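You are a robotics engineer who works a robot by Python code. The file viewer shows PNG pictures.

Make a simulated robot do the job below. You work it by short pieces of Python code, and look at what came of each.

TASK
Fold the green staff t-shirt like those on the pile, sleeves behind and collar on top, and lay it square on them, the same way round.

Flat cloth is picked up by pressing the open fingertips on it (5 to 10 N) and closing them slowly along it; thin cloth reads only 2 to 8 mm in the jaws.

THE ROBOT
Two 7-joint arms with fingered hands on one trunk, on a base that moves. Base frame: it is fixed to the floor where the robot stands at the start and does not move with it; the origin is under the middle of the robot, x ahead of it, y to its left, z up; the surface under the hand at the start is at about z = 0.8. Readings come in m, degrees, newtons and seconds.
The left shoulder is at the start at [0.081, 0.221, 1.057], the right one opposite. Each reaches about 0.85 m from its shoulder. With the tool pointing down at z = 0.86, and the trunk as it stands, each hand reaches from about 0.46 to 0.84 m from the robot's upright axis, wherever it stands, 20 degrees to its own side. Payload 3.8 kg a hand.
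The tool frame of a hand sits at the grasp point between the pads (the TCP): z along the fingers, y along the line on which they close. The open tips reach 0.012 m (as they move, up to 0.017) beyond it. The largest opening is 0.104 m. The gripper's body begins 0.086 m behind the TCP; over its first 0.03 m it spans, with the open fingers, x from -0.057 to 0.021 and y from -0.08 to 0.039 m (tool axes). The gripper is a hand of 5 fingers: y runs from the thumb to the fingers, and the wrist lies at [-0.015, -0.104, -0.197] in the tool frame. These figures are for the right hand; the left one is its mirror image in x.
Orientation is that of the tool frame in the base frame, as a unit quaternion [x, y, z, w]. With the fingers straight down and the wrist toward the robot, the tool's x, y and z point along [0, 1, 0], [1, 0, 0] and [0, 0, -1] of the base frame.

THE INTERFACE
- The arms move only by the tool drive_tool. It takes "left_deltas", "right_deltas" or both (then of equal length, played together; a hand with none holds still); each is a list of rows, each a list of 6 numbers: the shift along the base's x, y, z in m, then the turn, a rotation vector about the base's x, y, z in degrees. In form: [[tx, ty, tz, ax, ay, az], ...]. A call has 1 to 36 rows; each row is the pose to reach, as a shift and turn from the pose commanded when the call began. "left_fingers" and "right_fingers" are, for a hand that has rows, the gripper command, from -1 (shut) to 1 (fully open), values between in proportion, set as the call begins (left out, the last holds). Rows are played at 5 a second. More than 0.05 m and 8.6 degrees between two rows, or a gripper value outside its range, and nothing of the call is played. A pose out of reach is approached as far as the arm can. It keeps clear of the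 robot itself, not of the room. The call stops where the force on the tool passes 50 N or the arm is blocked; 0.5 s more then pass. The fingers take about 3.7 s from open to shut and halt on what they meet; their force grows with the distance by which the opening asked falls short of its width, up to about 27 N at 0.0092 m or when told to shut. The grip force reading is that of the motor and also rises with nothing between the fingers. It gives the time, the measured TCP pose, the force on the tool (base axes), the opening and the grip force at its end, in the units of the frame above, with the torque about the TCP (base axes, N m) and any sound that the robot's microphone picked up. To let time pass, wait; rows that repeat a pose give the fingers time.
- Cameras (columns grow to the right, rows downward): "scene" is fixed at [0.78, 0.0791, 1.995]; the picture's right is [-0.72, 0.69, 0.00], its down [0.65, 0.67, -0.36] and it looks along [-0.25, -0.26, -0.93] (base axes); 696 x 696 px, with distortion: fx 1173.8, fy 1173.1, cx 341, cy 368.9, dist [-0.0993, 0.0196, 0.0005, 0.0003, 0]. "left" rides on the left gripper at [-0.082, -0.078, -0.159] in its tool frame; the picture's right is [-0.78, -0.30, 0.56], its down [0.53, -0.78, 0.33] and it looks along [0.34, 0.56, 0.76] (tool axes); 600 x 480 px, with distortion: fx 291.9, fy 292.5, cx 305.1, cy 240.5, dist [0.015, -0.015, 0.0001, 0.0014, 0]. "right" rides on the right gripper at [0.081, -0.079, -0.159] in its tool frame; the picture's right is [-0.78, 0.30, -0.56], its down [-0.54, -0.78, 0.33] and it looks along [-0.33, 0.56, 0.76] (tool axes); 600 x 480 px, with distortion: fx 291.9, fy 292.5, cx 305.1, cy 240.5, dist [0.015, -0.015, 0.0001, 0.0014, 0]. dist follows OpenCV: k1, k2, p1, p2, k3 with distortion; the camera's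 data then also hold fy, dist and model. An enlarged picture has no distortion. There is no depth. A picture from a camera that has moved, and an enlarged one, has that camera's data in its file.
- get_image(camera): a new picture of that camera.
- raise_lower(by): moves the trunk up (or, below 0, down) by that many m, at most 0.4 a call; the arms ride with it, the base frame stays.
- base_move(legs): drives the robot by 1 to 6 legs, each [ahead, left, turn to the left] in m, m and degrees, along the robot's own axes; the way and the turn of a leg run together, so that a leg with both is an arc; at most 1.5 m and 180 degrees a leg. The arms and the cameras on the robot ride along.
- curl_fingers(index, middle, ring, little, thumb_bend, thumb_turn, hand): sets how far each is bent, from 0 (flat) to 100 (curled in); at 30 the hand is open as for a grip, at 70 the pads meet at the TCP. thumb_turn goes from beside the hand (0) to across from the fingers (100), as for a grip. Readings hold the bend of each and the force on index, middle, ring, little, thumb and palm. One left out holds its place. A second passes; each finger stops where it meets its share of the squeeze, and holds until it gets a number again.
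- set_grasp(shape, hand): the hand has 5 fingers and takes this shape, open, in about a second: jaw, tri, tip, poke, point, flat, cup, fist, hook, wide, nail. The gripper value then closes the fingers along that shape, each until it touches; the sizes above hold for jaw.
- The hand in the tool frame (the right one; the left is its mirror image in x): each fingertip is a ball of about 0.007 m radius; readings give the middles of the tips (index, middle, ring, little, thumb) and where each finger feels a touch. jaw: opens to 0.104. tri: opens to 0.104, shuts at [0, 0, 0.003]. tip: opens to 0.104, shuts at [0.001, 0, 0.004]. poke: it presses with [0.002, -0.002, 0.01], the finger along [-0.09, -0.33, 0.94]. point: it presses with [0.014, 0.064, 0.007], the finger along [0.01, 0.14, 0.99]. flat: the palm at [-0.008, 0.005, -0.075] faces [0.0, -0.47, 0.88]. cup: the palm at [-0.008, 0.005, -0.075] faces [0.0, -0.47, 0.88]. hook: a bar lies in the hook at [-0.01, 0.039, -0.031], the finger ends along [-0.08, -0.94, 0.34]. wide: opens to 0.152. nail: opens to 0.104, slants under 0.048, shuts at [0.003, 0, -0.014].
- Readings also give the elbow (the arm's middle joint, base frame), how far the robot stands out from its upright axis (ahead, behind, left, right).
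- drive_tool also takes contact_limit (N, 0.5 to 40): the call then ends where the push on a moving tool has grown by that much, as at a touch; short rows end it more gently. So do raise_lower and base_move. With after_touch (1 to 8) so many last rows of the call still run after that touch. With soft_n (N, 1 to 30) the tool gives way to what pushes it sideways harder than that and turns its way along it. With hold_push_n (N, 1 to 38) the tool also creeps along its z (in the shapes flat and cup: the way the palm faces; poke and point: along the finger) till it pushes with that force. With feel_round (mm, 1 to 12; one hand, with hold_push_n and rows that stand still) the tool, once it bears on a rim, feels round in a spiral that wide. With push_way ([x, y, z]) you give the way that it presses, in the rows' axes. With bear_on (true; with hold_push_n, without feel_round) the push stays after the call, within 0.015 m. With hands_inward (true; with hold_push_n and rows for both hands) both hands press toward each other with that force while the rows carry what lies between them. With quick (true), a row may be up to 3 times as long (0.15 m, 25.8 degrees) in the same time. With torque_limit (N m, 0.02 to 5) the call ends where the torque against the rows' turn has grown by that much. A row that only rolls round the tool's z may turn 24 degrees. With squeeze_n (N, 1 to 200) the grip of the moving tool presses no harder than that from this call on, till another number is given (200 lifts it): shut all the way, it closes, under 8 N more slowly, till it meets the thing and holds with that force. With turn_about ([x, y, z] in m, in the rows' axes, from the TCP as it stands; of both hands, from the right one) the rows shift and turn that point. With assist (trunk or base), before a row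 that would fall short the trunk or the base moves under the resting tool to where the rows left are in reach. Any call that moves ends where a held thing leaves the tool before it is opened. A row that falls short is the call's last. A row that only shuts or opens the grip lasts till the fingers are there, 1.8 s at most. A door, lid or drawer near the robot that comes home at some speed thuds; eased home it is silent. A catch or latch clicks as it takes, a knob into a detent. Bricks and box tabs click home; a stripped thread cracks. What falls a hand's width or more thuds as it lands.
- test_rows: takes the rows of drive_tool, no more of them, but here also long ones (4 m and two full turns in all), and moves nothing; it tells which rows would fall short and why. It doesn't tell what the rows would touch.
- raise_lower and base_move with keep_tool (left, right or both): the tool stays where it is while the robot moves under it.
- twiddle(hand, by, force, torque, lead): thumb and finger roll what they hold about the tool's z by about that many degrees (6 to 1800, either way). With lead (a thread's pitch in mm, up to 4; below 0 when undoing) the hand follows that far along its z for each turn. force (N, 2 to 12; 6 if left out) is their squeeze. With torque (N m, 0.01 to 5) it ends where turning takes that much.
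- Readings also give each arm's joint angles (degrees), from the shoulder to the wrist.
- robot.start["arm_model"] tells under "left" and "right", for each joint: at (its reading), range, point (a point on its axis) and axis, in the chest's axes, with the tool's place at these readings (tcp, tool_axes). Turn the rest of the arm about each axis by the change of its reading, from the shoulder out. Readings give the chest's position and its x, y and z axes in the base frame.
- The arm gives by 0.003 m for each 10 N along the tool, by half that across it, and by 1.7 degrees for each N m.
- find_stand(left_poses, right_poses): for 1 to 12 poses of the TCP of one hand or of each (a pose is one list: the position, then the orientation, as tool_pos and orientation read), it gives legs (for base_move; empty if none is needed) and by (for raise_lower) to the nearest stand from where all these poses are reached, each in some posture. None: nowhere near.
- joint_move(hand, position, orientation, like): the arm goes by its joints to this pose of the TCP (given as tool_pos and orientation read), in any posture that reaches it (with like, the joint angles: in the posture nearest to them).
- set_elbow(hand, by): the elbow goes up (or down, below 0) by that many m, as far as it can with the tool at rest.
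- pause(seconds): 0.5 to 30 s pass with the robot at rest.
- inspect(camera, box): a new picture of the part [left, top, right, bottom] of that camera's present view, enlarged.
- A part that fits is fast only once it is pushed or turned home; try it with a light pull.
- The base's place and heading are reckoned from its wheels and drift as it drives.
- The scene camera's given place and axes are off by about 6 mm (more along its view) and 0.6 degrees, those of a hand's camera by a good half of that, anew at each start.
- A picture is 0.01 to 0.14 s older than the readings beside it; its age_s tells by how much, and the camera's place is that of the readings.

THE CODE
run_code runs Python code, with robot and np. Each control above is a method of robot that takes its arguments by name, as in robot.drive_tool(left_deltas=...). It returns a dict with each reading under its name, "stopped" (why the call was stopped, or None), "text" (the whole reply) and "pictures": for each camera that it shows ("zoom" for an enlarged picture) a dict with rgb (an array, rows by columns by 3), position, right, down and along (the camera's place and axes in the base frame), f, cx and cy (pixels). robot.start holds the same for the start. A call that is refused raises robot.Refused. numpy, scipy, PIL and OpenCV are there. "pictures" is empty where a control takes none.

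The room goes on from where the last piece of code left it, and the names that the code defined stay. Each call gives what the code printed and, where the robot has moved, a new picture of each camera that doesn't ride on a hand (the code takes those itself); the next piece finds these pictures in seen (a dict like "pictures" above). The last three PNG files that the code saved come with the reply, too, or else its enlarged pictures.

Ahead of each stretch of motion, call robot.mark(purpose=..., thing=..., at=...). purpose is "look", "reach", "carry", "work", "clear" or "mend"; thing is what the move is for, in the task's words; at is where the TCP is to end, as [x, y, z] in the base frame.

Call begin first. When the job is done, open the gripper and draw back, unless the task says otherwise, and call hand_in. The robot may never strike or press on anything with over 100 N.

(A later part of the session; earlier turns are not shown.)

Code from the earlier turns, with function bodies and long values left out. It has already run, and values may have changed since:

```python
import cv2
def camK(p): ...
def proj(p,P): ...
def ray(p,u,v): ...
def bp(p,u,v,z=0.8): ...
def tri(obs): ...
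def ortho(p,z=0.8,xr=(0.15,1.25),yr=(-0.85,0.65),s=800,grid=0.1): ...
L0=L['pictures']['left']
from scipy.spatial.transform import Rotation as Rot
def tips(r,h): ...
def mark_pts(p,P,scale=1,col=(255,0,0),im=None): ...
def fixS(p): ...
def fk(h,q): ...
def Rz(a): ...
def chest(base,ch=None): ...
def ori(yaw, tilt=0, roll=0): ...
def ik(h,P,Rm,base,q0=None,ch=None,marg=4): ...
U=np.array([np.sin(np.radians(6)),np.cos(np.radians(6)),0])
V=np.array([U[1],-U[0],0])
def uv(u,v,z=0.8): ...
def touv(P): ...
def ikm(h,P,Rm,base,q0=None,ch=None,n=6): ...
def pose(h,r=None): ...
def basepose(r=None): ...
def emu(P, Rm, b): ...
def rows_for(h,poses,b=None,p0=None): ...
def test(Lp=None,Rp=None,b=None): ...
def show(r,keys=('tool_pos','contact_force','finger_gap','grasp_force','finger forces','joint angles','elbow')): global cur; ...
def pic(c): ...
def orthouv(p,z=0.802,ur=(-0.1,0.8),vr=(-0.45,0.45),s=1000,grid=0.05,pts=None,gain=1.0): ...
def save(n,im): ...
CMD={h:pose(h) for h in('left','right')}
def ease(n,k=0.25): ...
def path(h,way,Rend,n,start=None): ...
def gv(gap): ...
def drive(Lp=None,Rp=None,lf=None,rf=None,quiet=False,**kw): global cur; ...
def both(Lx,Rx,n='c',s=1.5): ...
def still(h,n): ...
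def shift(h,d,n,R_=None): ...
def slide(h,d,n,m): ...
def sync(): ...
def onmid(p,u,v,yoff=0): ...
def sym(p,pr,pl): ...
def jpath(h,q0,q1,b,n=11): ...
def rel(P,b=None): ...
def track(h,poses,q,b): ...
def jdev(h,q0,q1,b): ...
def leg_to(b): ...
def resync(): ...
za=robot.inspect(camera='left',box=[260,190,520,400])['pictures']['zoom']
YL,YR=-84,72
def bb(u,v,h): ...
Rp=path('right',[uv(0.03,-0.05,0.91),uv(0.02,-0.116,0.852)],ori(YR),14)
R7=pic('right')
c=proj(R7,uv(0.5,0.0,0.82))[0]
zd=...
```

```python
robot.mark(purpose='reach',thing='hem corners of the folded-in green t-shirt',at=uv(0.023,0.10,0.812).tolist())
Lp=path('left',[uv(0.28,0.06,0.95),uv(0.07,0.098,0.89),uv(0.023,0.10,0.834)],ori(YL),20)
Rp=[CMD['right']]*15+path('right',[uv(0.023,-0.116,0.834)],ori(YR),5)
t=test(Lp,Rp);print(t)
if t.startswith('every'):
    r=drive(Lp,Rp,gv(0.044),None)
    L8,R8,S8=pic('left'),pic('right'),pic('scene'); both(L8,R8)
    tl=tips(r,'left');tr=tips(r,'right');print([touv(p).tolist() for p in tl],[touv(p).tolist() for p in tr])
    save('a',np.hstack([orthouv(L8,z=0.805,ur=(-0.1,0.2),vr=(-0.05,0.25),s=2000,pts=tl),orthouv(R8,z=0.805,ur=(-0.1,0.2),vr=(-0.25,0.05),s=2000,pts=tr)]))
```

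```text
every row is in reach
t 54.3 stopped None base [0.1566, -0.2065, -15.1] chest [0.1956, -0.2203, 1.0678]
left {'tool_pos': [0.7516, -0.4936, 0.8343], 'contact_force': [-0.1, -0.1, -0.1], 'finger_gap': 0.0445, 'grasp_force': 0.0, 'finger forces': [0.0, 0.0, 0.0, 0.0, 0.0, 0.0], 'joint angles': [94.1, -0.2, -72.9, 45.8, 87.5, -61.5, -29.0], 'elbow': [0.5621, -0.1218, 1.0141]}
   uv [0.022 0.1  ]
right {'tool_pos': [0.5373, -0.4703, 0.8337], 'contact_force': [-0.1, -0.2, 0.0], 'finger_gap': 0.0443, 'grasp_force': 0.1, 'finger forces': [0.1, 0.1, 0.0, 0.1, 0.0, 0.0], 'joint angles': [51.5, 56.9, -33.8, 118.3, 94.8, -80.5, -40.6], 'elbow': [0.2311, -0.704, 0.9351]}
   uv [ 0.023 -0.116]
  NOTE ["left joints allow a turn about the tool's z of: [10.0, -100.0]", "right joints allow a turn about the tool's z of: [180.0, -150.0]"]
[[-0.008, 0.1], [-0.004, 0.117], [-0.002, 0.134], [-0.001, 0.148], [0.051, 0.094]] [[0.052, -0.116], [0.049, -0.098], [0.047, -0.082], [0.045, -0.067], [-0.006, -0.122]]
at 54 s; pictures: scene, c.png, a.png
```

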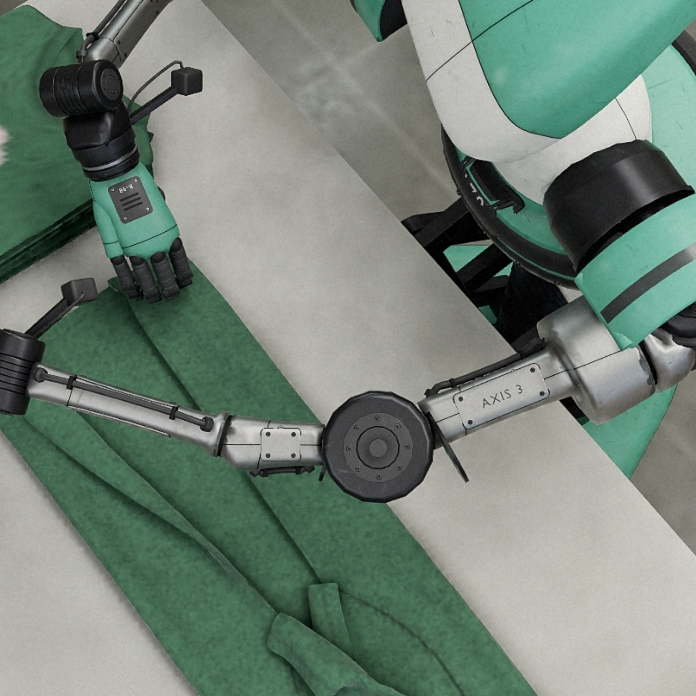

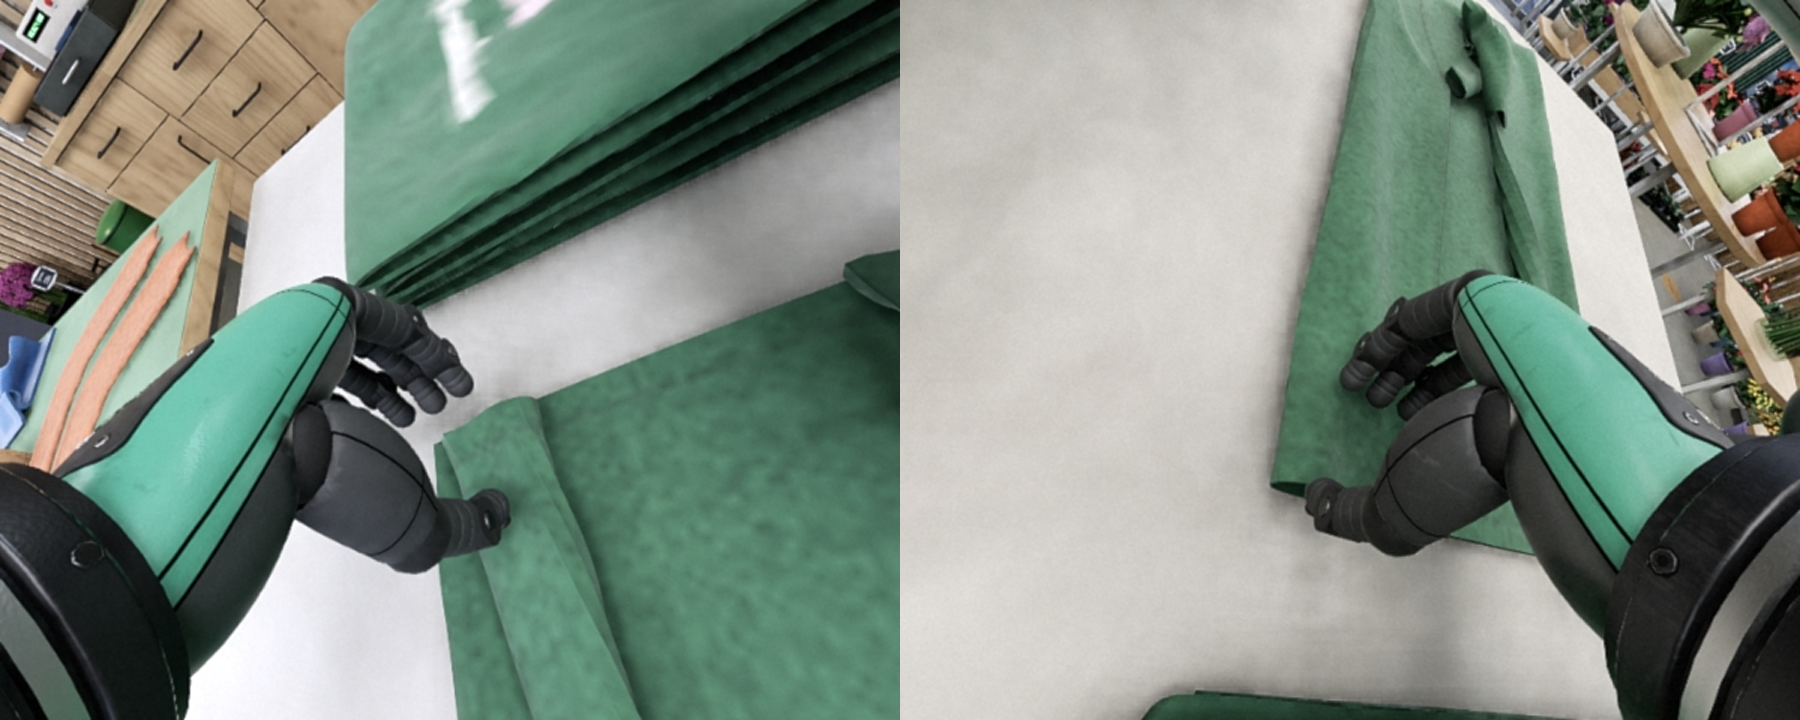

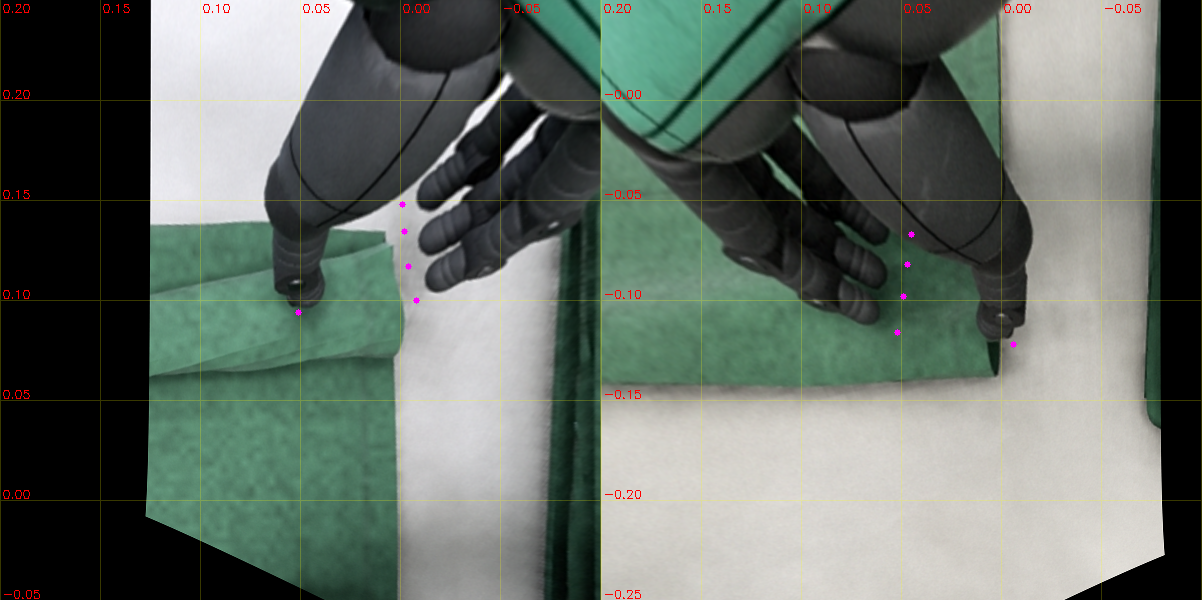

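```python
robot.mark(purpose='work',thing='pinch up the hem of the green t-shirt',at=uv(0.045,0.10,0.812).tolist())
r=drive(slide('left',0.004*U+[0,0,-0.004],2,8),slide('right',0.004*U+[0,0,-0.004],2,8),hold_push_n=7)
ok=min(r['left_contact_force'][2],r['right_contact_force'][2])>4
if ok:
    CMD['left']=(CMD['left'][0],ori(YL));CMD['right']=(CMD['right'][0],ori(YR))
    r=drive(slide('left',0.018*U-0.003*V,8,4),slide('right',0.018*U+0.003*V,8,4),-1,-1,hold_push_n=7)
L8,R8=pic('left'),pic('right'); both(L8,R8)
zl=robot.inspect(camera='left',box=[220,200,420,400])['pictures']['zoom'];zr=robot.inspect(camera='right',box=[190,200,390,400])['pictures']['zoom']
both(zl,zr,'d',1.3)
```

```text
t 56.8 stopped None base [0.1566, -0.2066, -15.1] chest [0.194, -0.2198, 1.0679]
left {'tool_pos': [0.7509, -0.4894, 0.8152], 'contact_force': [0.1, -0.2, 7.9], 'finger_gap': 0.0441, 'grasp_force': 0.0, 'finger forces': [0.0, 0.0, 0.0, 0.0, 0.0, 0.1], 'joint angles': [92.0, 0.4, -73.1, 46.1, 86.6, -60.2, -29.5], 'elbow': [0.561, -0.1191, 1.0039]}
   uv [0.026 0.099]
right {'tool_pos': [0.5368, -0.4655, 0.8155], 'contact_force': [-0.9, -1.1, 7.2], 'finger_gap': 0.0435, 'grasp_force': 0.1, 'finger forces': [0.0, 0.0, 0.0, 0.1, 0.0, 0.1], 'joint angles': [49.4, 56.5, -34.8, 118.2, 92.9, -78.4, -41.8], 'elbow': [0.2279, -0.702, 0.9291]}
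   uv [ 0.027 -0.117]
  NOTE ["left joints allow a turn about the tool's z of: [10.0, -100.0]", "right joints allow a turn about the tool's z of: [110.0, -150.0]"]
t 59.6 stopped None base [0.1566, -0.2065, -15.1] chest [0.1943, -0.2197, 1.0678]
left {'tool_pos': [0.7501, -0.471, 0.8154], 'contact_force': [-0.8, 0.8, 6.8], 'finger_gap': 0.0, 'grasp_force': 26.8, 'finger forces': [0.0, 0.0, 0.0, 0.0, 0.0, 0.0], 'joint angles': [90.9, 5.3, -72.9, 53.0, 85.9, -60.4, -27.5], 'elbow': [0.5681, -0.0938, 0.9979]}
   uv [0.044 0.096]
right {'tool_pos': [0.5423, -0.4484, 0.8165], 'contact_force': [0.9, -0.8, 6.2], 'finger_gap': 0.0, 'grasp_force': 27.0, 'finger forces': [0.0, 0.0, 0.0, 0.1, 0.0, 0.1], 'joint angles': [51.2, 53.7, -36.7, 118.4, 90.4, -79.0, -38.9], 'elbow': [0.2411, -0.6951, 0.9229]}
   uv [ 0.045 -0.113]
  NOTE ["left joints allow a turn about the tool's z of: [20.0, -110.0]", "right joints allow a turn about the tool's z of: [110.0, -160.0]"]
at 60 s; pictures: scene, c.png, d.png
```

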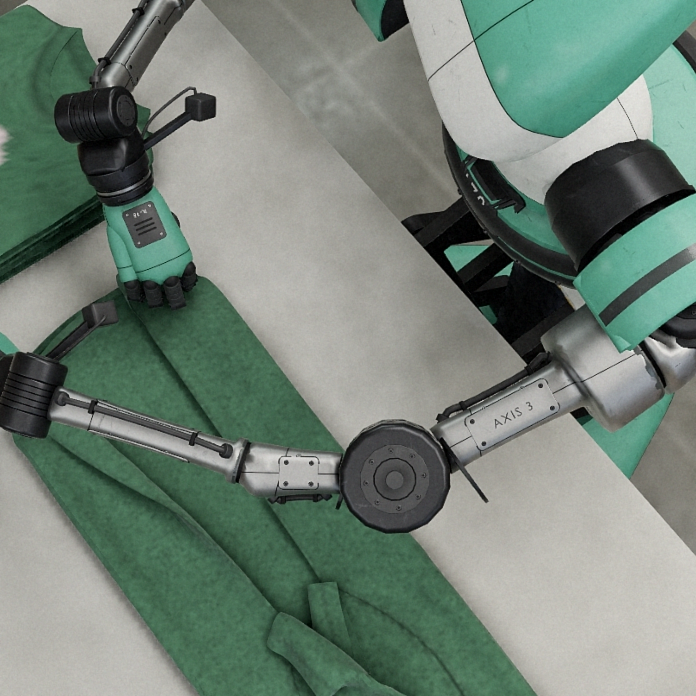

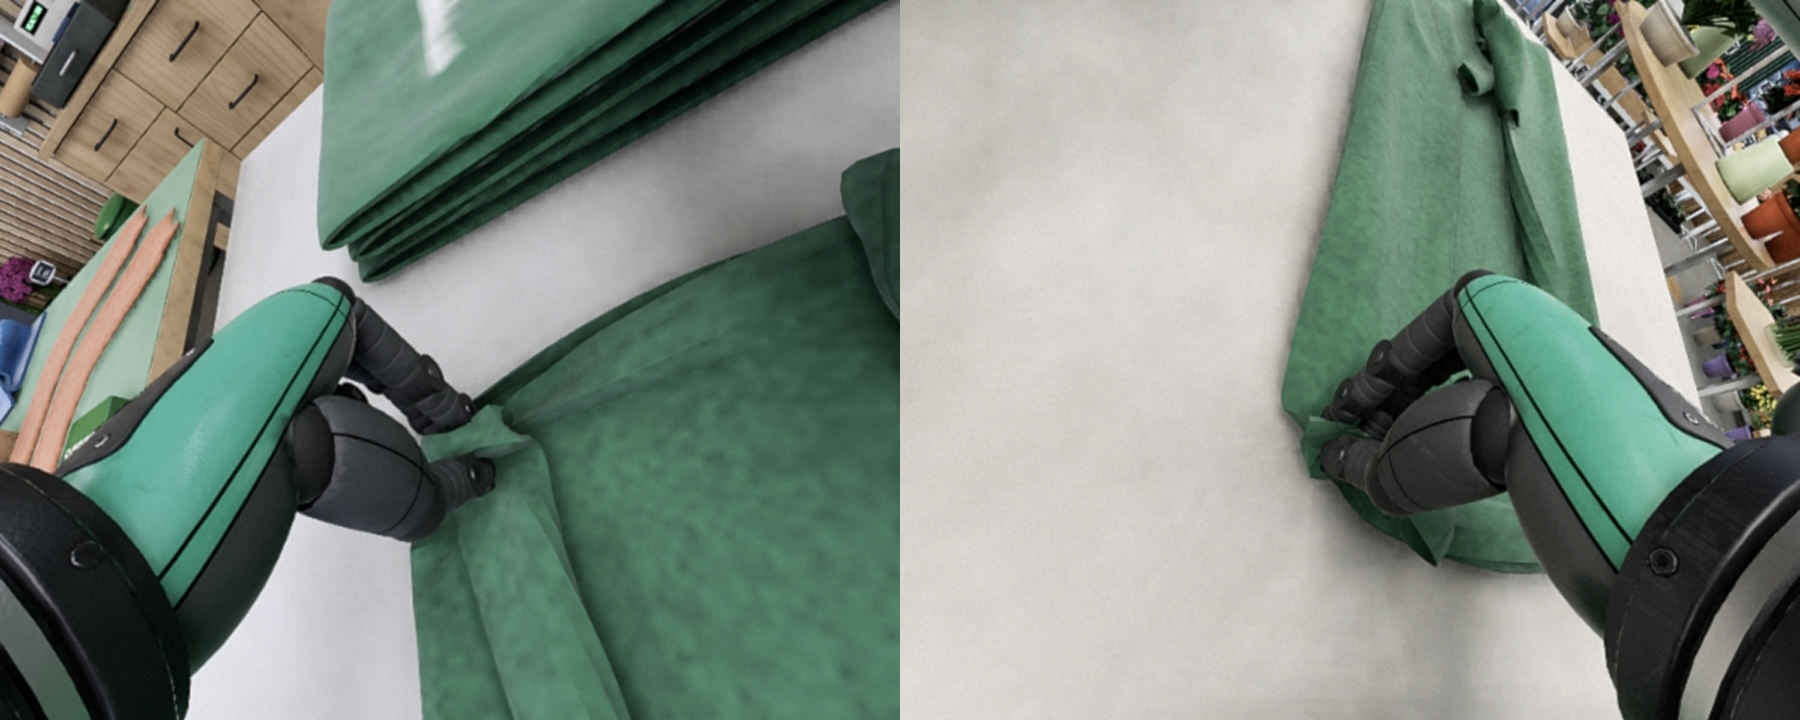

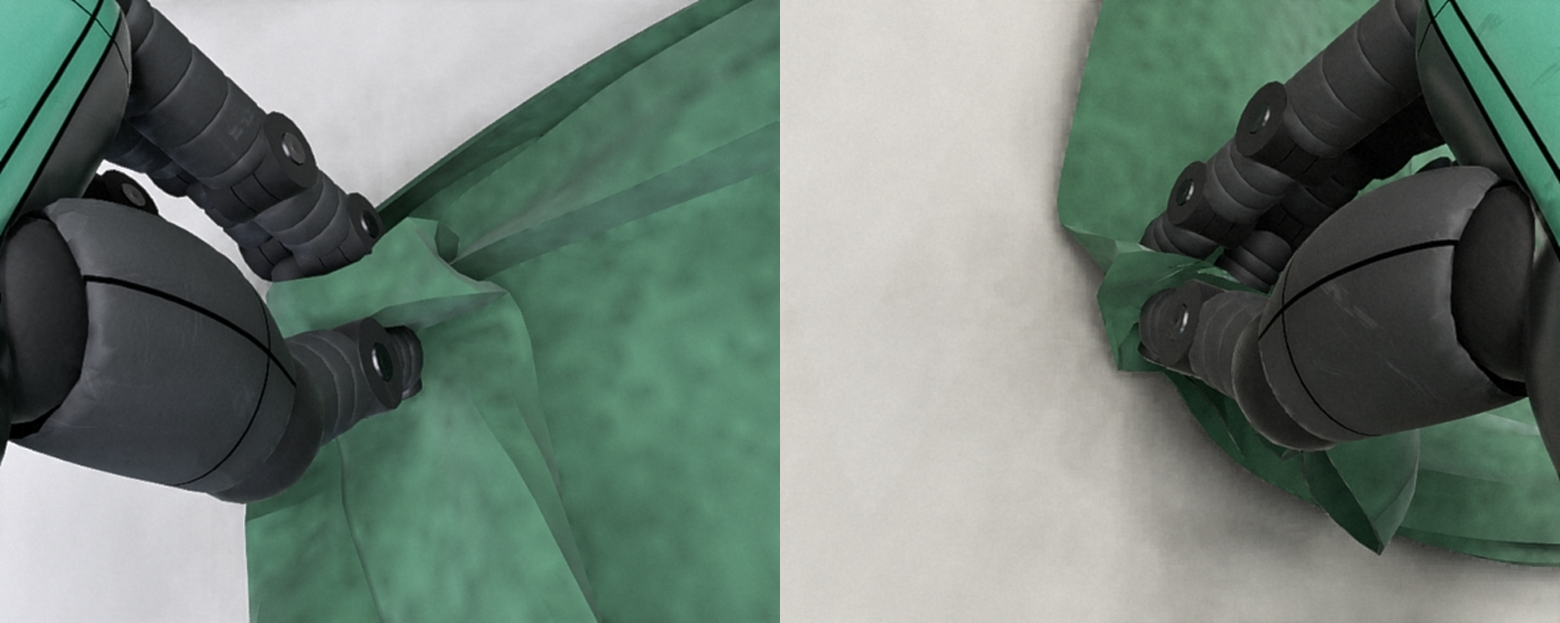

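```python
CMD['left']=(CMD['left'][0]-[0,0,0.002],ori(YL));CMD['right']=(CMD['right'][0]-[0,0,0.002],ori(YR))
B3=bb(0.35,-0.54,-6)
vL,vR=0.097,-0.116
PL,RL=emu(uv(0.395,vL,1.025),ori(YL),B3); PR,RR=emu(uv(0.395,vR,1.025),ori(YR+4),B3)
print(touv(PL),touv(PR))
robot.mark(purpose='work',thing='fold the hem of the green t-shirt up to its shoulders',at=uv(0.63,vL,0.84).tolist())
Lp=path('left',[uv(0.06,vL,0.86),uv(0.115,vL+0.002,0.95),PL],RL,16)
Rp=path('right',[uv(0.063,vR,0.86),uv(0.128,vR+0.002,0.95),PR],RR,16)
t=test(Lp,Rp);print(t)
if t.startswith('every'):
    r=drive(Lp,Rp)
    L8,R8=pic('left'),pic('right'); both(L8,R8)
```

```text
[0.189 0.114] [ 0.223 -0.096]
every row is in reach
t 63.3 stopped None base [0.1566, -0.2065, -15.1] chest [0.1961, -0.2206, 1.0659]
left {'tool_pos': [0.7843, -0.3294, 1.023], 'contact_force': [-0.4, 0.2, -0.2], 'finger_gap': 0.0, 'grasp_force': 27.2, 'finger forces': [0.1, 0.0, 0.1, 0.1, 0.1, 0.0], 'joint angles': [106.8, 19.5, -60.1, 55.7, 98.4, -88.0, -39.1], 'elbow': [0.5839, -0.0221, 1.0831]}
   uv [0.189 0.115]
right {'tool_pos': [0.5772, -0.2741, 1.0234], 'contact_force': [0.1, -0.2, -0.2], 'finger_gap': 0.0, 'grasp_force': 27.4, 'finger forces': [0.0, 0.0, 0.0, 0.0, 0.1, 0.0], 'joint angles': [90.3, 19.3, -45.9, 107.5, 87.5, -94.1, -0.3], 'elbow': [0.4232, -0.5911, 1.0071]}
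   uv [ 0.222 -0.097]
  NOTE ["left joints allow a turn about the tool's z of: [20.0, -160.0]", "right joints allow a turn about the tool's z of: [200.0, -120.0]"]
at 63 s; pictures: scene, c.png
```

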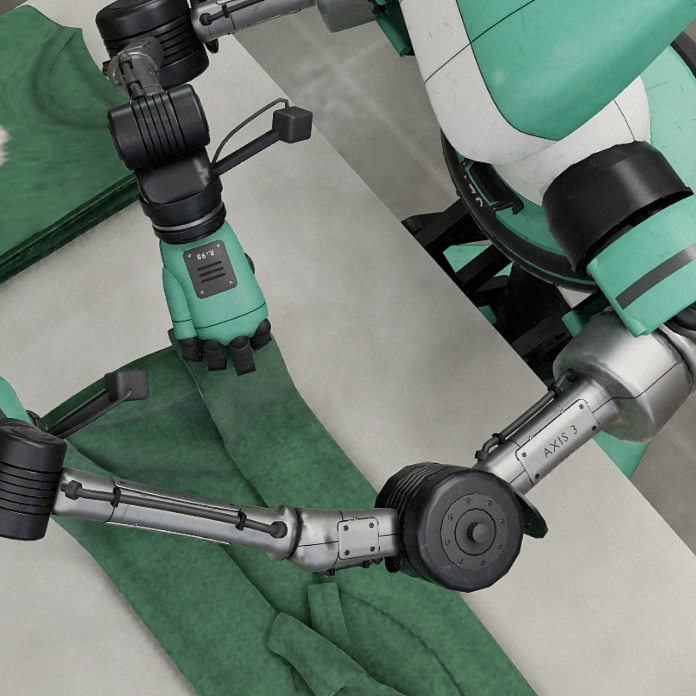

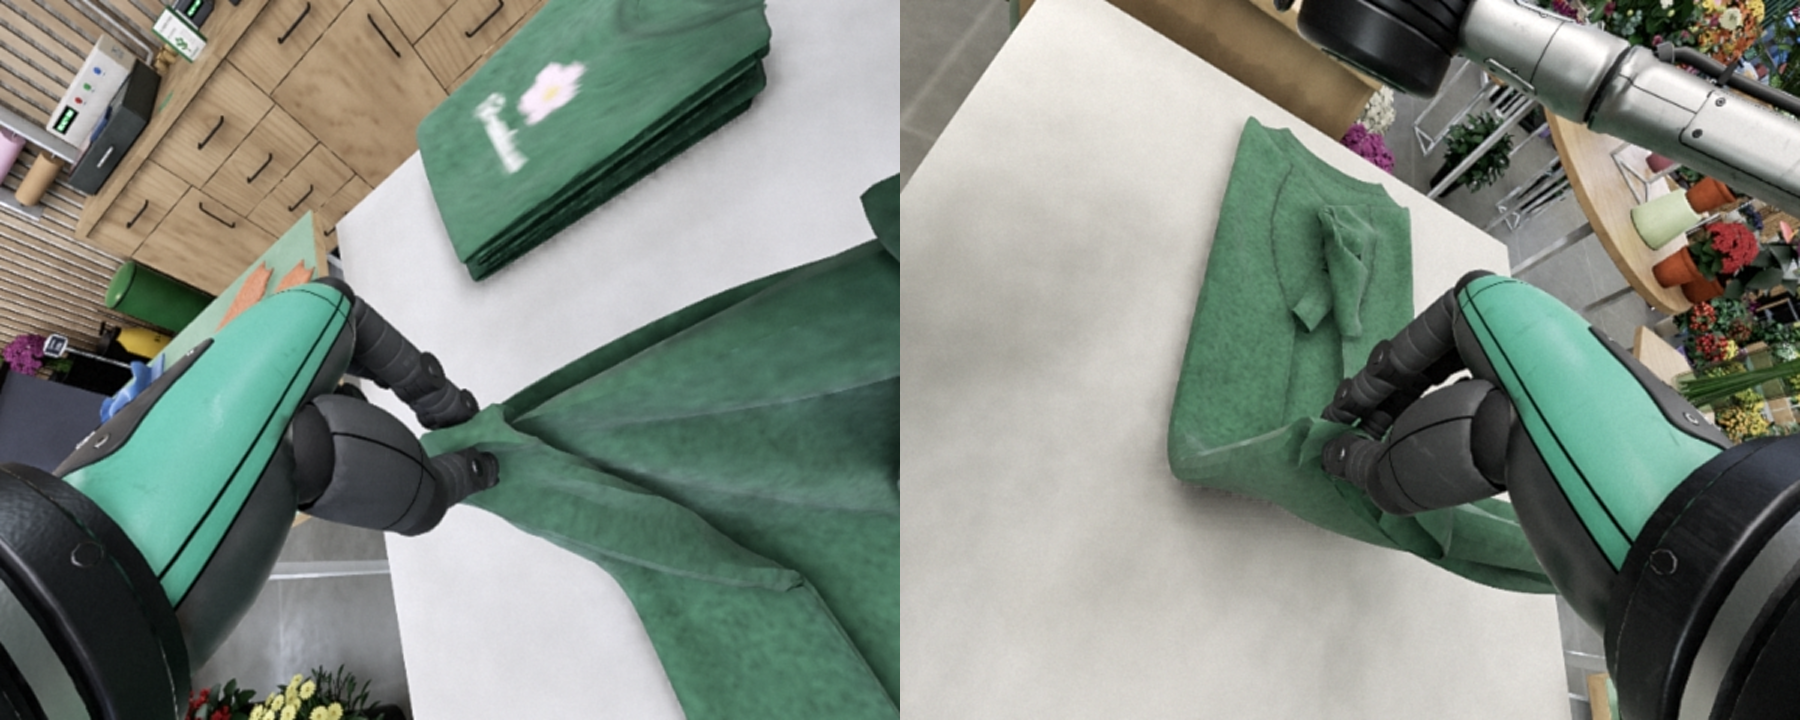

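```python
r=robot.base_move(legs=[leg_to(B3)]); show(r); resync()
Lp=path('left',[uv(0.49,vL,0.985),uv(0.565,vL,0.92),uv(0.61,vL,0.862)],ori(YL),16)
Rp=path('right',[uv(0.49,vR,0.985),uv(0.565,vR,0.92),uv(0.61,vR,0.862)],ori(YR+4),16)
t=test(Lp+[(uv(0.67,vL,0.84),ori(YL))],Rp+[(uv(0.67,vR,0.84),ori(YR+4))]);print(t)
if t.startswith('every') and not r['stopped']:
    r=drive(Lp,Rp)
L9,R9,S9=pic('left'),pic('right'),pic('scene'); both(L9,R9)
save('a',orthouv(S9,z=0.812,ur=(0.1,0.8),vr=(-0.25,0.3),s=1200))
save('b',np.hstack([orthouv(L9,z=0.81,ur=(0.25,0.8),vr=(-0.25,0.25),s=1400),orthouv(R9,z=0.805,ur=(0.25,0.8),vr=(-0.25,0.25),s=1400)]))
```

```text
t 65.5 stopped None base [0.147, -0.1033, -6.0] chest [0.1919, -0.1081, 1.0661]
left {'tool_pos': [0.7896, -0.1202, 1.0225], 'contact_force': [-0.5, -0.1, -0.4], 'finger_gap': 0.0, 'grasp_force': 27.3, 'finger forces': [0.0, 0.0, 0.0, 0.0, 0.0, 0.0], 'joint angles': [106.8, 19.4, -59.9, 55.5, 98.6, -88.3, -39.6], 'elbow': [0.5422, 0.151, 1.082]}
   uv [0.397 0.099]
right {'tool_pos': [0.5767, -0.099, 1.0228], 'contact_force': [0.2, -0.3, -0.1], 'finger_gap': 0.0, 'grasp_force': 27.1, 'finger forces': [0.0, 0.0, 0.0, 0.0, 0.0, 0.0], 'joint angles': [90.2, 19.3, -46.0, 107.5, 87.4, -94.0, -0.3], 'elbow': [0.476, -0.4369, 1.0061]}
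   uv [ 0.396 -0.115]
every row is in reach
t 69.8 stopped None base [0.147, -0.1034, -6.0] chest [0.1923, -0.1075, 1.0653]
left {'tool_pos': [0.8095, 0.0923, 0.8624], 'contact_force': [-0.9, 0.1, -0.3], 'finger_gap': 0.0, 'grasp_force': 26.9, 'finger forces': [0.0, 0.1, 0.0, 0.1, 0.1, 0.1], 'joint angles': [87.6, 43.6, -57.0, 60.2, 102.5, -85.8, -64.8], 'elbow': [0.4949, 0.267, 1.0038]}
   uv [0.611 0.096]
right {'tool_pos': [0.5983, 0.1145, 0.8619], 'contact_force': [0.1, -0.6, -0.1], 'finger_gap': 0.0, 'grasp_force': 26.6, 'finger forces': [0.0, 0.1, 0.0, 0.0, 0.0, 0.1], 'joint angles': [98.4, -5.1, -83.4, 81.0, 80.5, -59.0, 4.1], 'elbow': [0.498, -0.307, 1.028]}
   uv [ 0.611 -0.116]
  NOTE ["left joints allow a turn about the tool's z of: [30.0, -210.0]", "right joints allow a turn about the tool's z of: [80.0, -50.0]"]
at 70 s; pictures: scene, c.png, a.png, b.png
```

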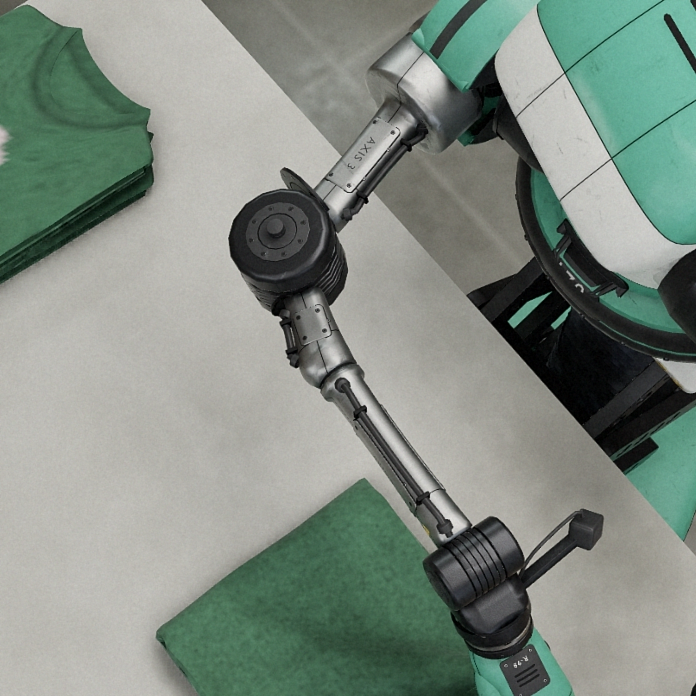

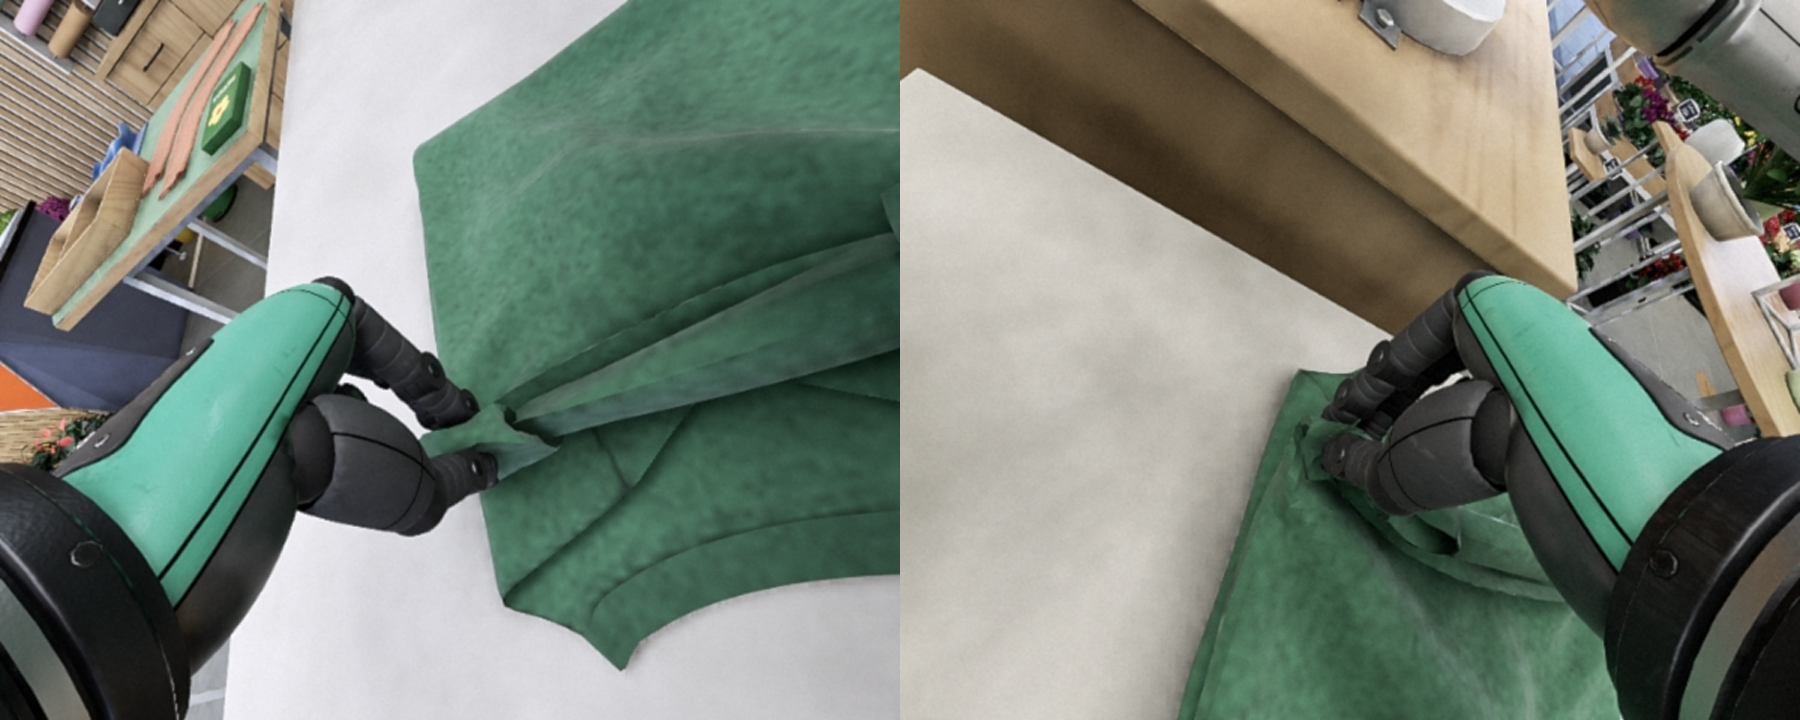

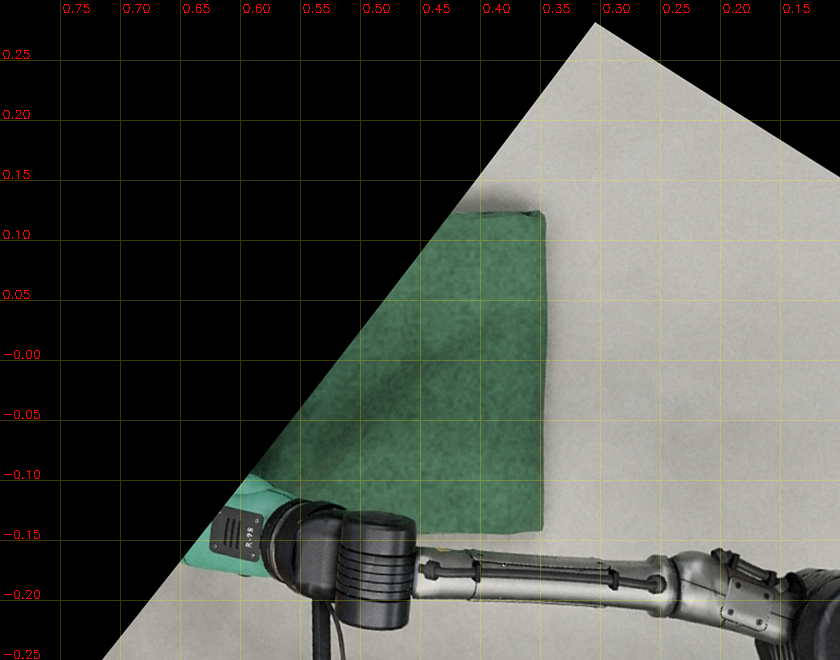

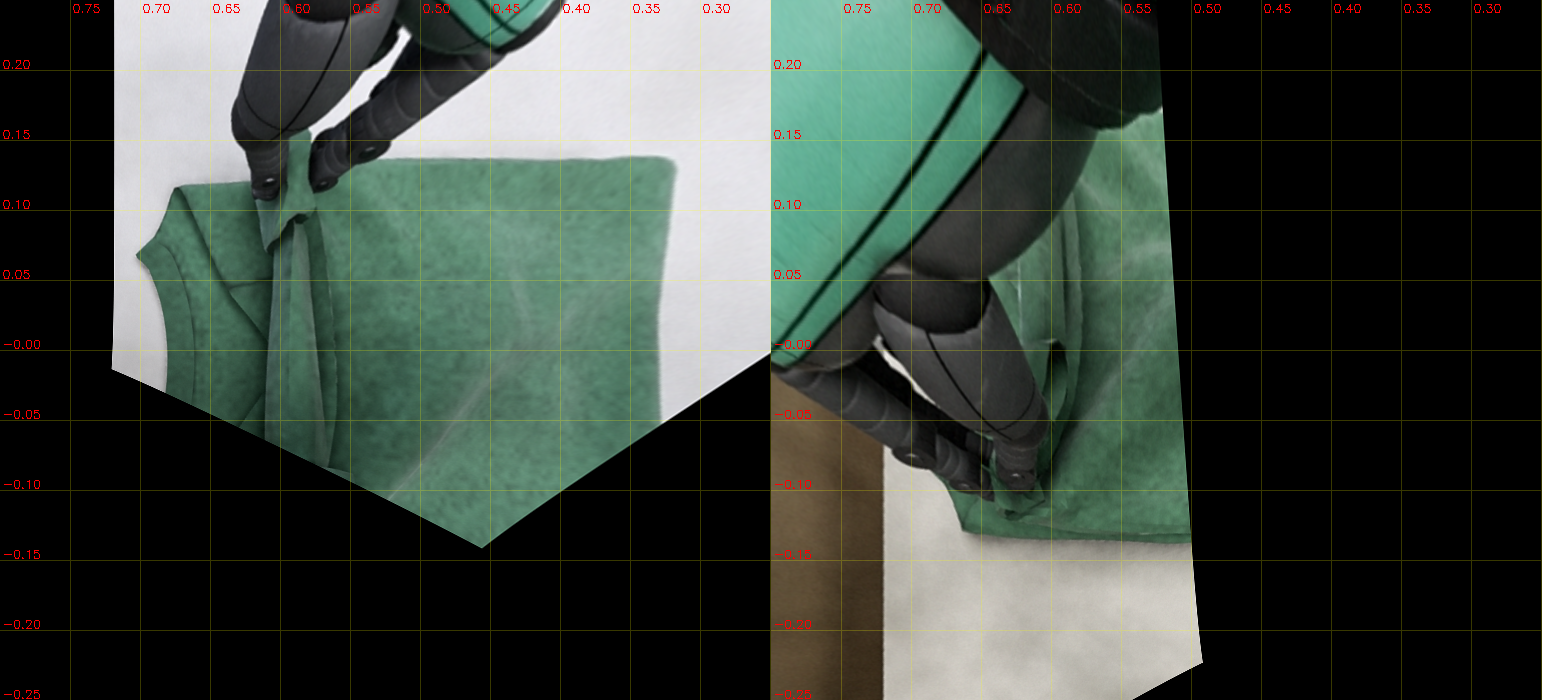

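```python
def plane(p,a,b):
    c,r1=ray(p,*a);_,r2=ray(p,*b); n=np.cross(r1,r2); return n,n@c
n1,d1=plane(L0,(550/2,765/2),(566/2,955/2)); n2,d2=plane(R9,((1160-900)/1.5,0),((1570-900)/1.5,275/1.5))
for x in (0.5,0.7):
    X=np.linalg.solve(np.array([n1,n2,[1,0,0]]),[d1,d2,x]); print('counter edge',touv(X),round(X[2],3))
sync()
r=drive(path('left',[uv(0.618,0.096,0.843)],ori(YL),4),path('right',[uv(0.618,-0.117,0.843)],ori(YR+4),4))
```

```text
counter edge [ 0.813 -0.236] 0.847
counter edge [ 0.748 -0.028] 0.904
t 72.0 stopped None base [0.147, -0.1034, -6.0] chest [0.1922, -0.1075, 1.065]
left {'tool_pos': [0.809, 0.0992, 0.8425], 'contact_force': [-0.7, 0.1, 0.2], 'finger_gap': 0.0, 'grasp_force': 26.2, 'finger forces': [0.0, 0.0, 0.0, 0.1, 0.1, 0.0], 'joint angles': [85.6, 44.0, -56.9, 59.7, 102.5, -84.6, -66.8], 'elbow': [0.492, 0.2692, 0.9972]}
   uv [0.618 0.095]
right {'tool_pos': [0.5984, 0.1217, 0.8438], 'contact_force': [0.5, -0.6, 0.2], 'finger_gap': 0.0, 'grasp_force': 27.3, 'finger forces': [0.0, 0.1, 0.0, 0.1, 0.0, 0.0], 'joint angles': [99.8, -6.4, -87.6, 79.3, 82.3, -55.1, 4.1], 'elbow': [0.4977, -0.3, 1.0329]}
   uv [ 0.618 -0.117]
  NOTE ["left joints allow a turn about the tool's z of: [30.0, -210.0]", "right joints allow a turn about the tool's z of: [80.0, -50.0]"]
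at 72 s; pictures: scene
```

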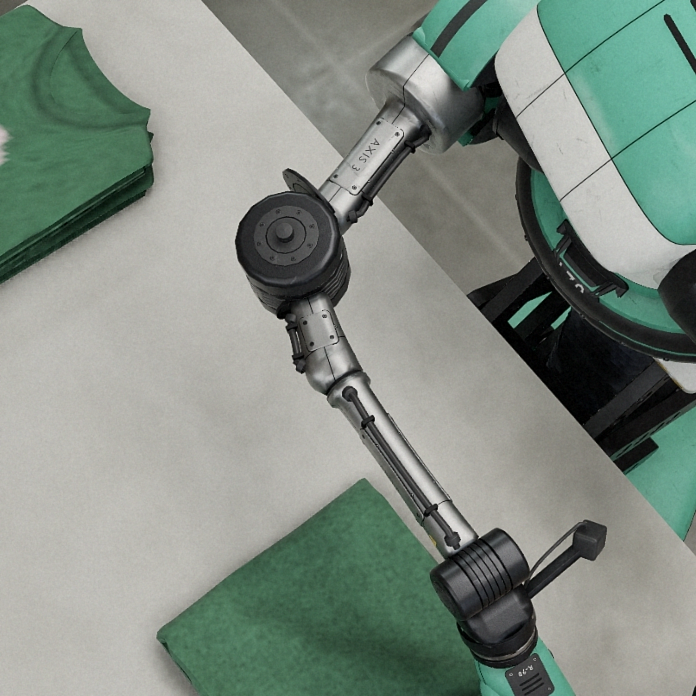

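```python
seq=((.002,0),(.004,-.001),(.007,-.002),(.011,-.003),(.016,-.004),(.022,-.005),(.030,-.005),(.038,-.005),(.046,-.003),(.052,.005),(.055,.022),(.052,.048),(.044,.072),(.038,.085))
Lp=[(uv(0.618+d,0.096,0.843+z),ori(YL)) for d,z in seq]
Rp=[(uv(0.618+d,-0.117,0.843+z),ori(YR+4)) for d,z in seq]
t=test(Lp,Rp);print(t)
if t.startswith('every'):
    robot.mark(purpose='clear',thing='hem of the green t-shirt',at=Lp[-1][0].tolist())
    r=drive(Lp,Rp,gv(0.046),gv(0.046))
    L9,R9,S9=pic('left'),pic('right'),pic('scene'); both(L9,R9)
    save('b',np.hstack([orthouv(L9,z=0.815,ur=(0.25,0.8),vr=(-0.25,0.25),s=1400),orthouv(S9,z=0.812,ur=(0.25,0.8),vr=(-0.25,0.25),s=1400)]))
```

```text
every row is in reach
t 79.0 stopped None base [0.147, -0.1034, -6.0] chest [0.1915, -0.1072, 1.0661]
left {'tool_pos': [0.8129, 0.1375, 0.9278], 'contact_force': [-0.2, 0.1, 0.0], 'finger_gap': 0.0462, 'grasp_force': 0.0, 'finger forces': [0.0, 0.0, 0.0, 0.0, 0.0, 0.1], 'joint angles': [95.4, 42.9, -54.8, 51.5, 101.7, -95.8, -67.6], 'elbow': [0.501, 0.2641, 1.037]}
   uv [0.656 0.095]
right {'tool_pos': [0.6022, 0.1596, 0.9282], 'contact_force': [-0.2, -0.1, 0.0], 'finger_gap': 0.0462, 'grasp_force': 0.0, 'finger forces': [0.0, 0.0, 0.0, 0.1, 0.0, 0.0], 'joint angles': [112.1, -14.8, -85.8, 67.7, 95.0, -57.6, 1.3], 'elbow': [0.4879, -0.2571, 1.0951]}
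   uv [ 0.656 -0.117]
  NOTE ["left joints allow a turn about the tool's z of: [20.0, -200.0]", "right joints allow a turn about the tool's z of: [50.0, -30.0]"]
at 79 s; pictures: scene, c.png, b.png
```

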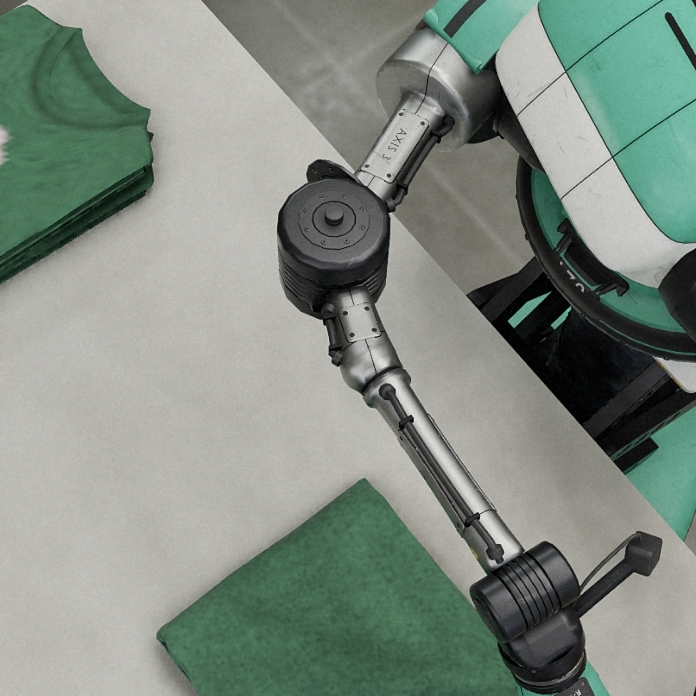

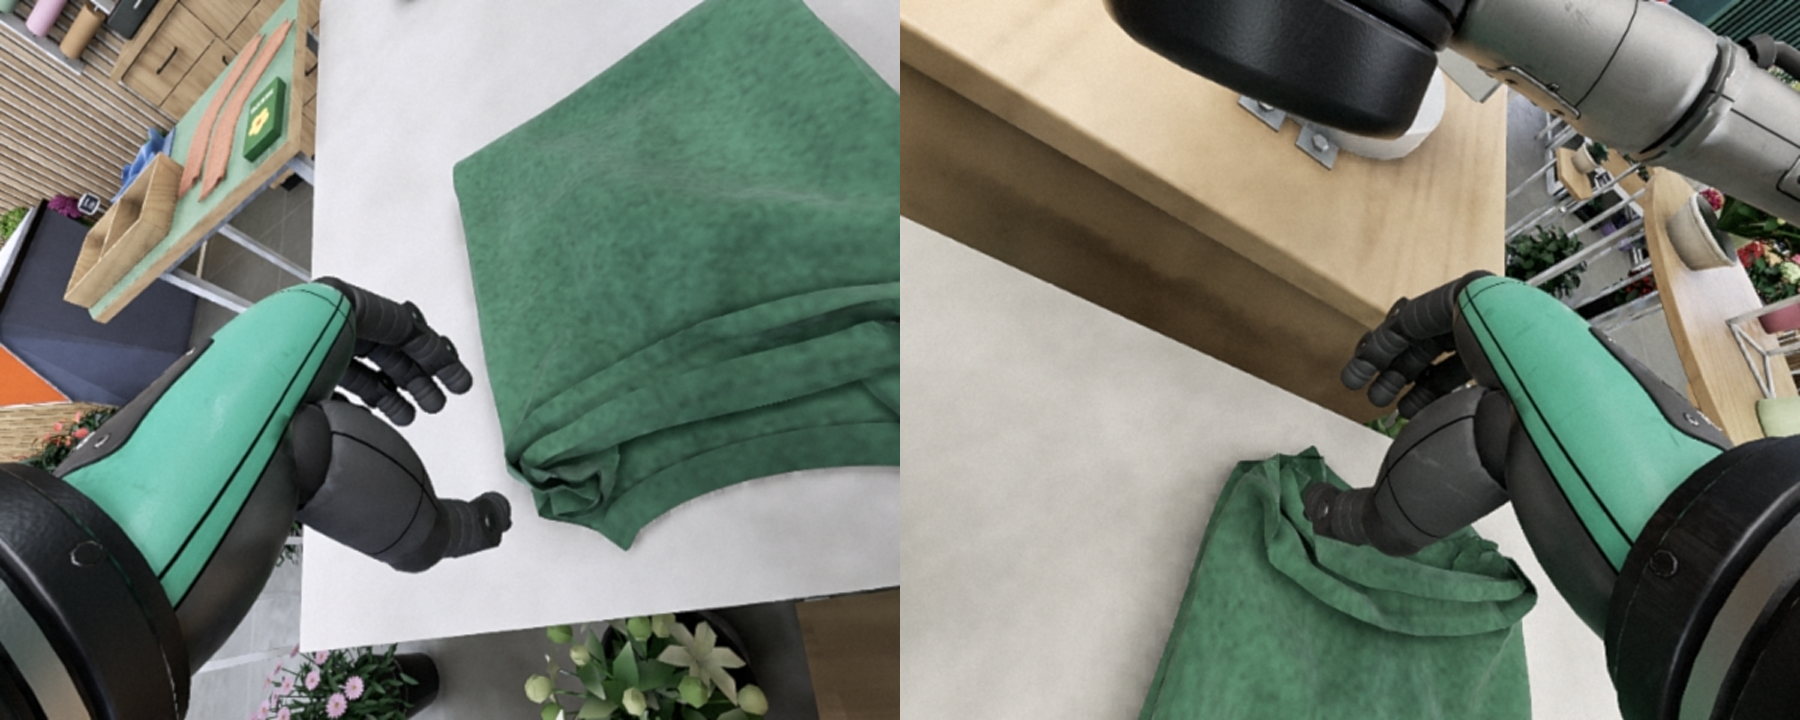

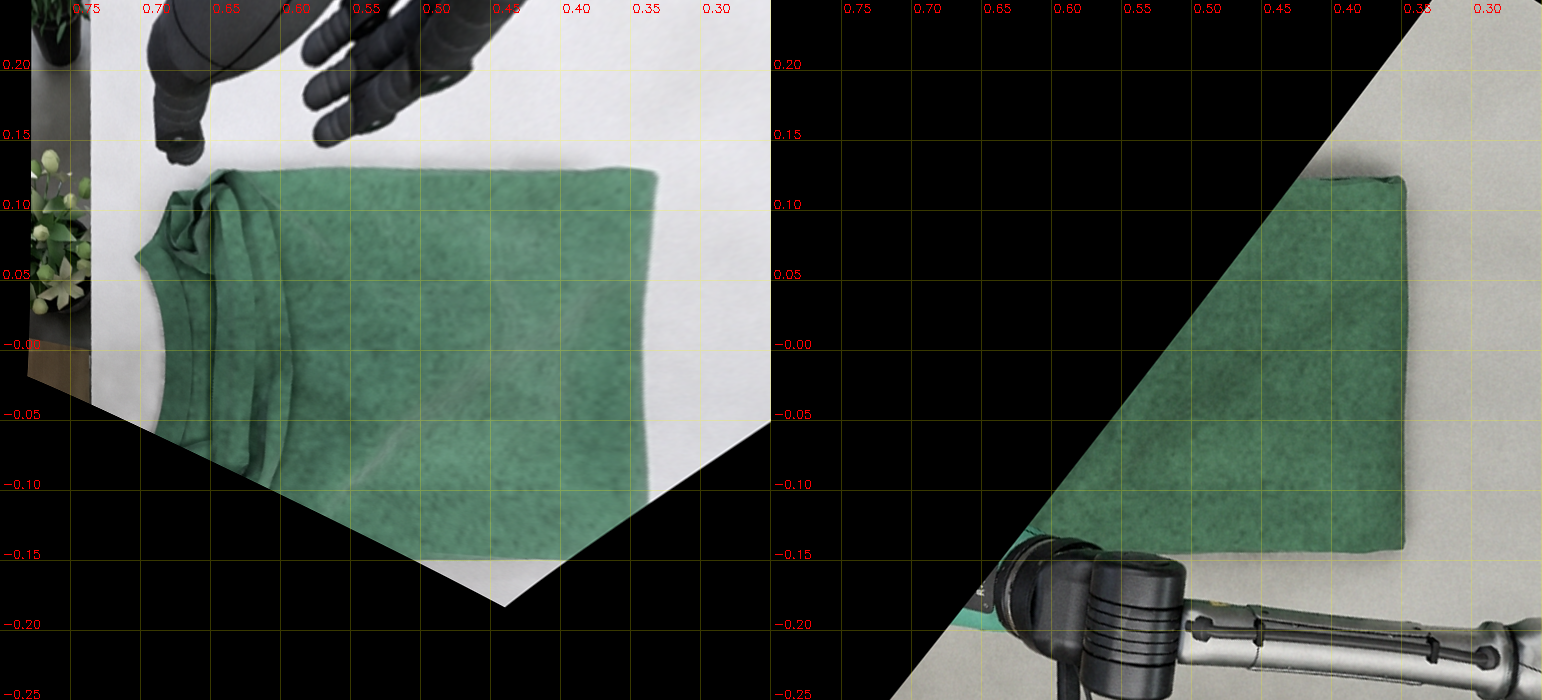

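```python
def pair(c,z,yaw,half=0.11,toe=12,tilt=0):
    # c: middle (u,v); yaw: way the fingers point; left hand on its left
    M=uv(c[0],c[1],z); n=Rz(yaw)@np.array([0,1,0.])
    T=Rz(yaw)@Rot.from_euler('y',-tilt,degrees=True).as_matrix()
    return (M+half*n,T@ori(-toe)),(M-half*n,T@ori(toe))
def inv_emu(P,Rm,b):
    b0=basepose(); dR=Rz(b[2]-b0[2])
    return dR@(np.array(P)-np.array([b0[0],b0[1],0]))+np.array([b[0],b[1],0]),dR@Rm
import re
def short(t): return ' | '.join(re.sub(r'; (no clear|another|the last|it does|with assist).*','',l).replace('hand would fall short: ','') for l in t.split('\n'))
res=[]
for bu,bv,hd in ((0.05,-0.56,20),(0.05,-0.56,30),(0.10,-0.56,30),(0.0,-0.56,30),(0.05,-0.56,40),(0.12,-0.56,40),(0.12,-0.56,20),(0.18,-0.56,30),(0.18,-0.56,45)):
    b=bb(bu,bv,hd)
    Lp=[(rel([0.62,0.27,0.98],b),ori(hd-30)),(rel([0.55,0.22,0.96],b),ori(hd+10))]
    Rp=[(rel([0.55,-0.05,0.95],b),ori(hd+70)),(rel([0.65,-0.08,0.93],b),ori(hd+65))]
    for a in (pair((0.357,-0.009),0.87,84),pair((0.357,-0.009),0.81,84),pair((0.36,-0.009),0.95,84),pair((0.33,-0.04),1.1,75),pair((0.28,-0.1),1.2,hd+20)):
        Lp.append(a[0]);Rp.append(a[1])
    print((bu,bv,hd),short(test(Lp,Rp,b)))
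```

```text
(0.05, -0.56, 20) right row 3, 4, 5, 6 (row 3: the arm is stretched; short by 0.024 m and 2.0 degrees
(0.05, -0.56, 30) every row is in reach
(0.1, -0.56, 30) every row is in reach
(0.0, -0.56, 30) right row 3, 4, 5, 6 (row 3: the arm is stretched; short by 0.013 m and 0.0 degrees
(0.05, -0.56, 40) every row is in reach
(0.12, -0.56, 40) every row is in reach
(0.12, -0.56, 20) every row is in reach
(0.18, -0.56, 30) every row is in reach
(0.18, -0.56, 45) left row 3, 4, 5, 6 (row 3: joint 2 at its end (1 is at the shoulder); short by 0.015 m and 1.0 degrees
at 79 s; pictures: scene
```

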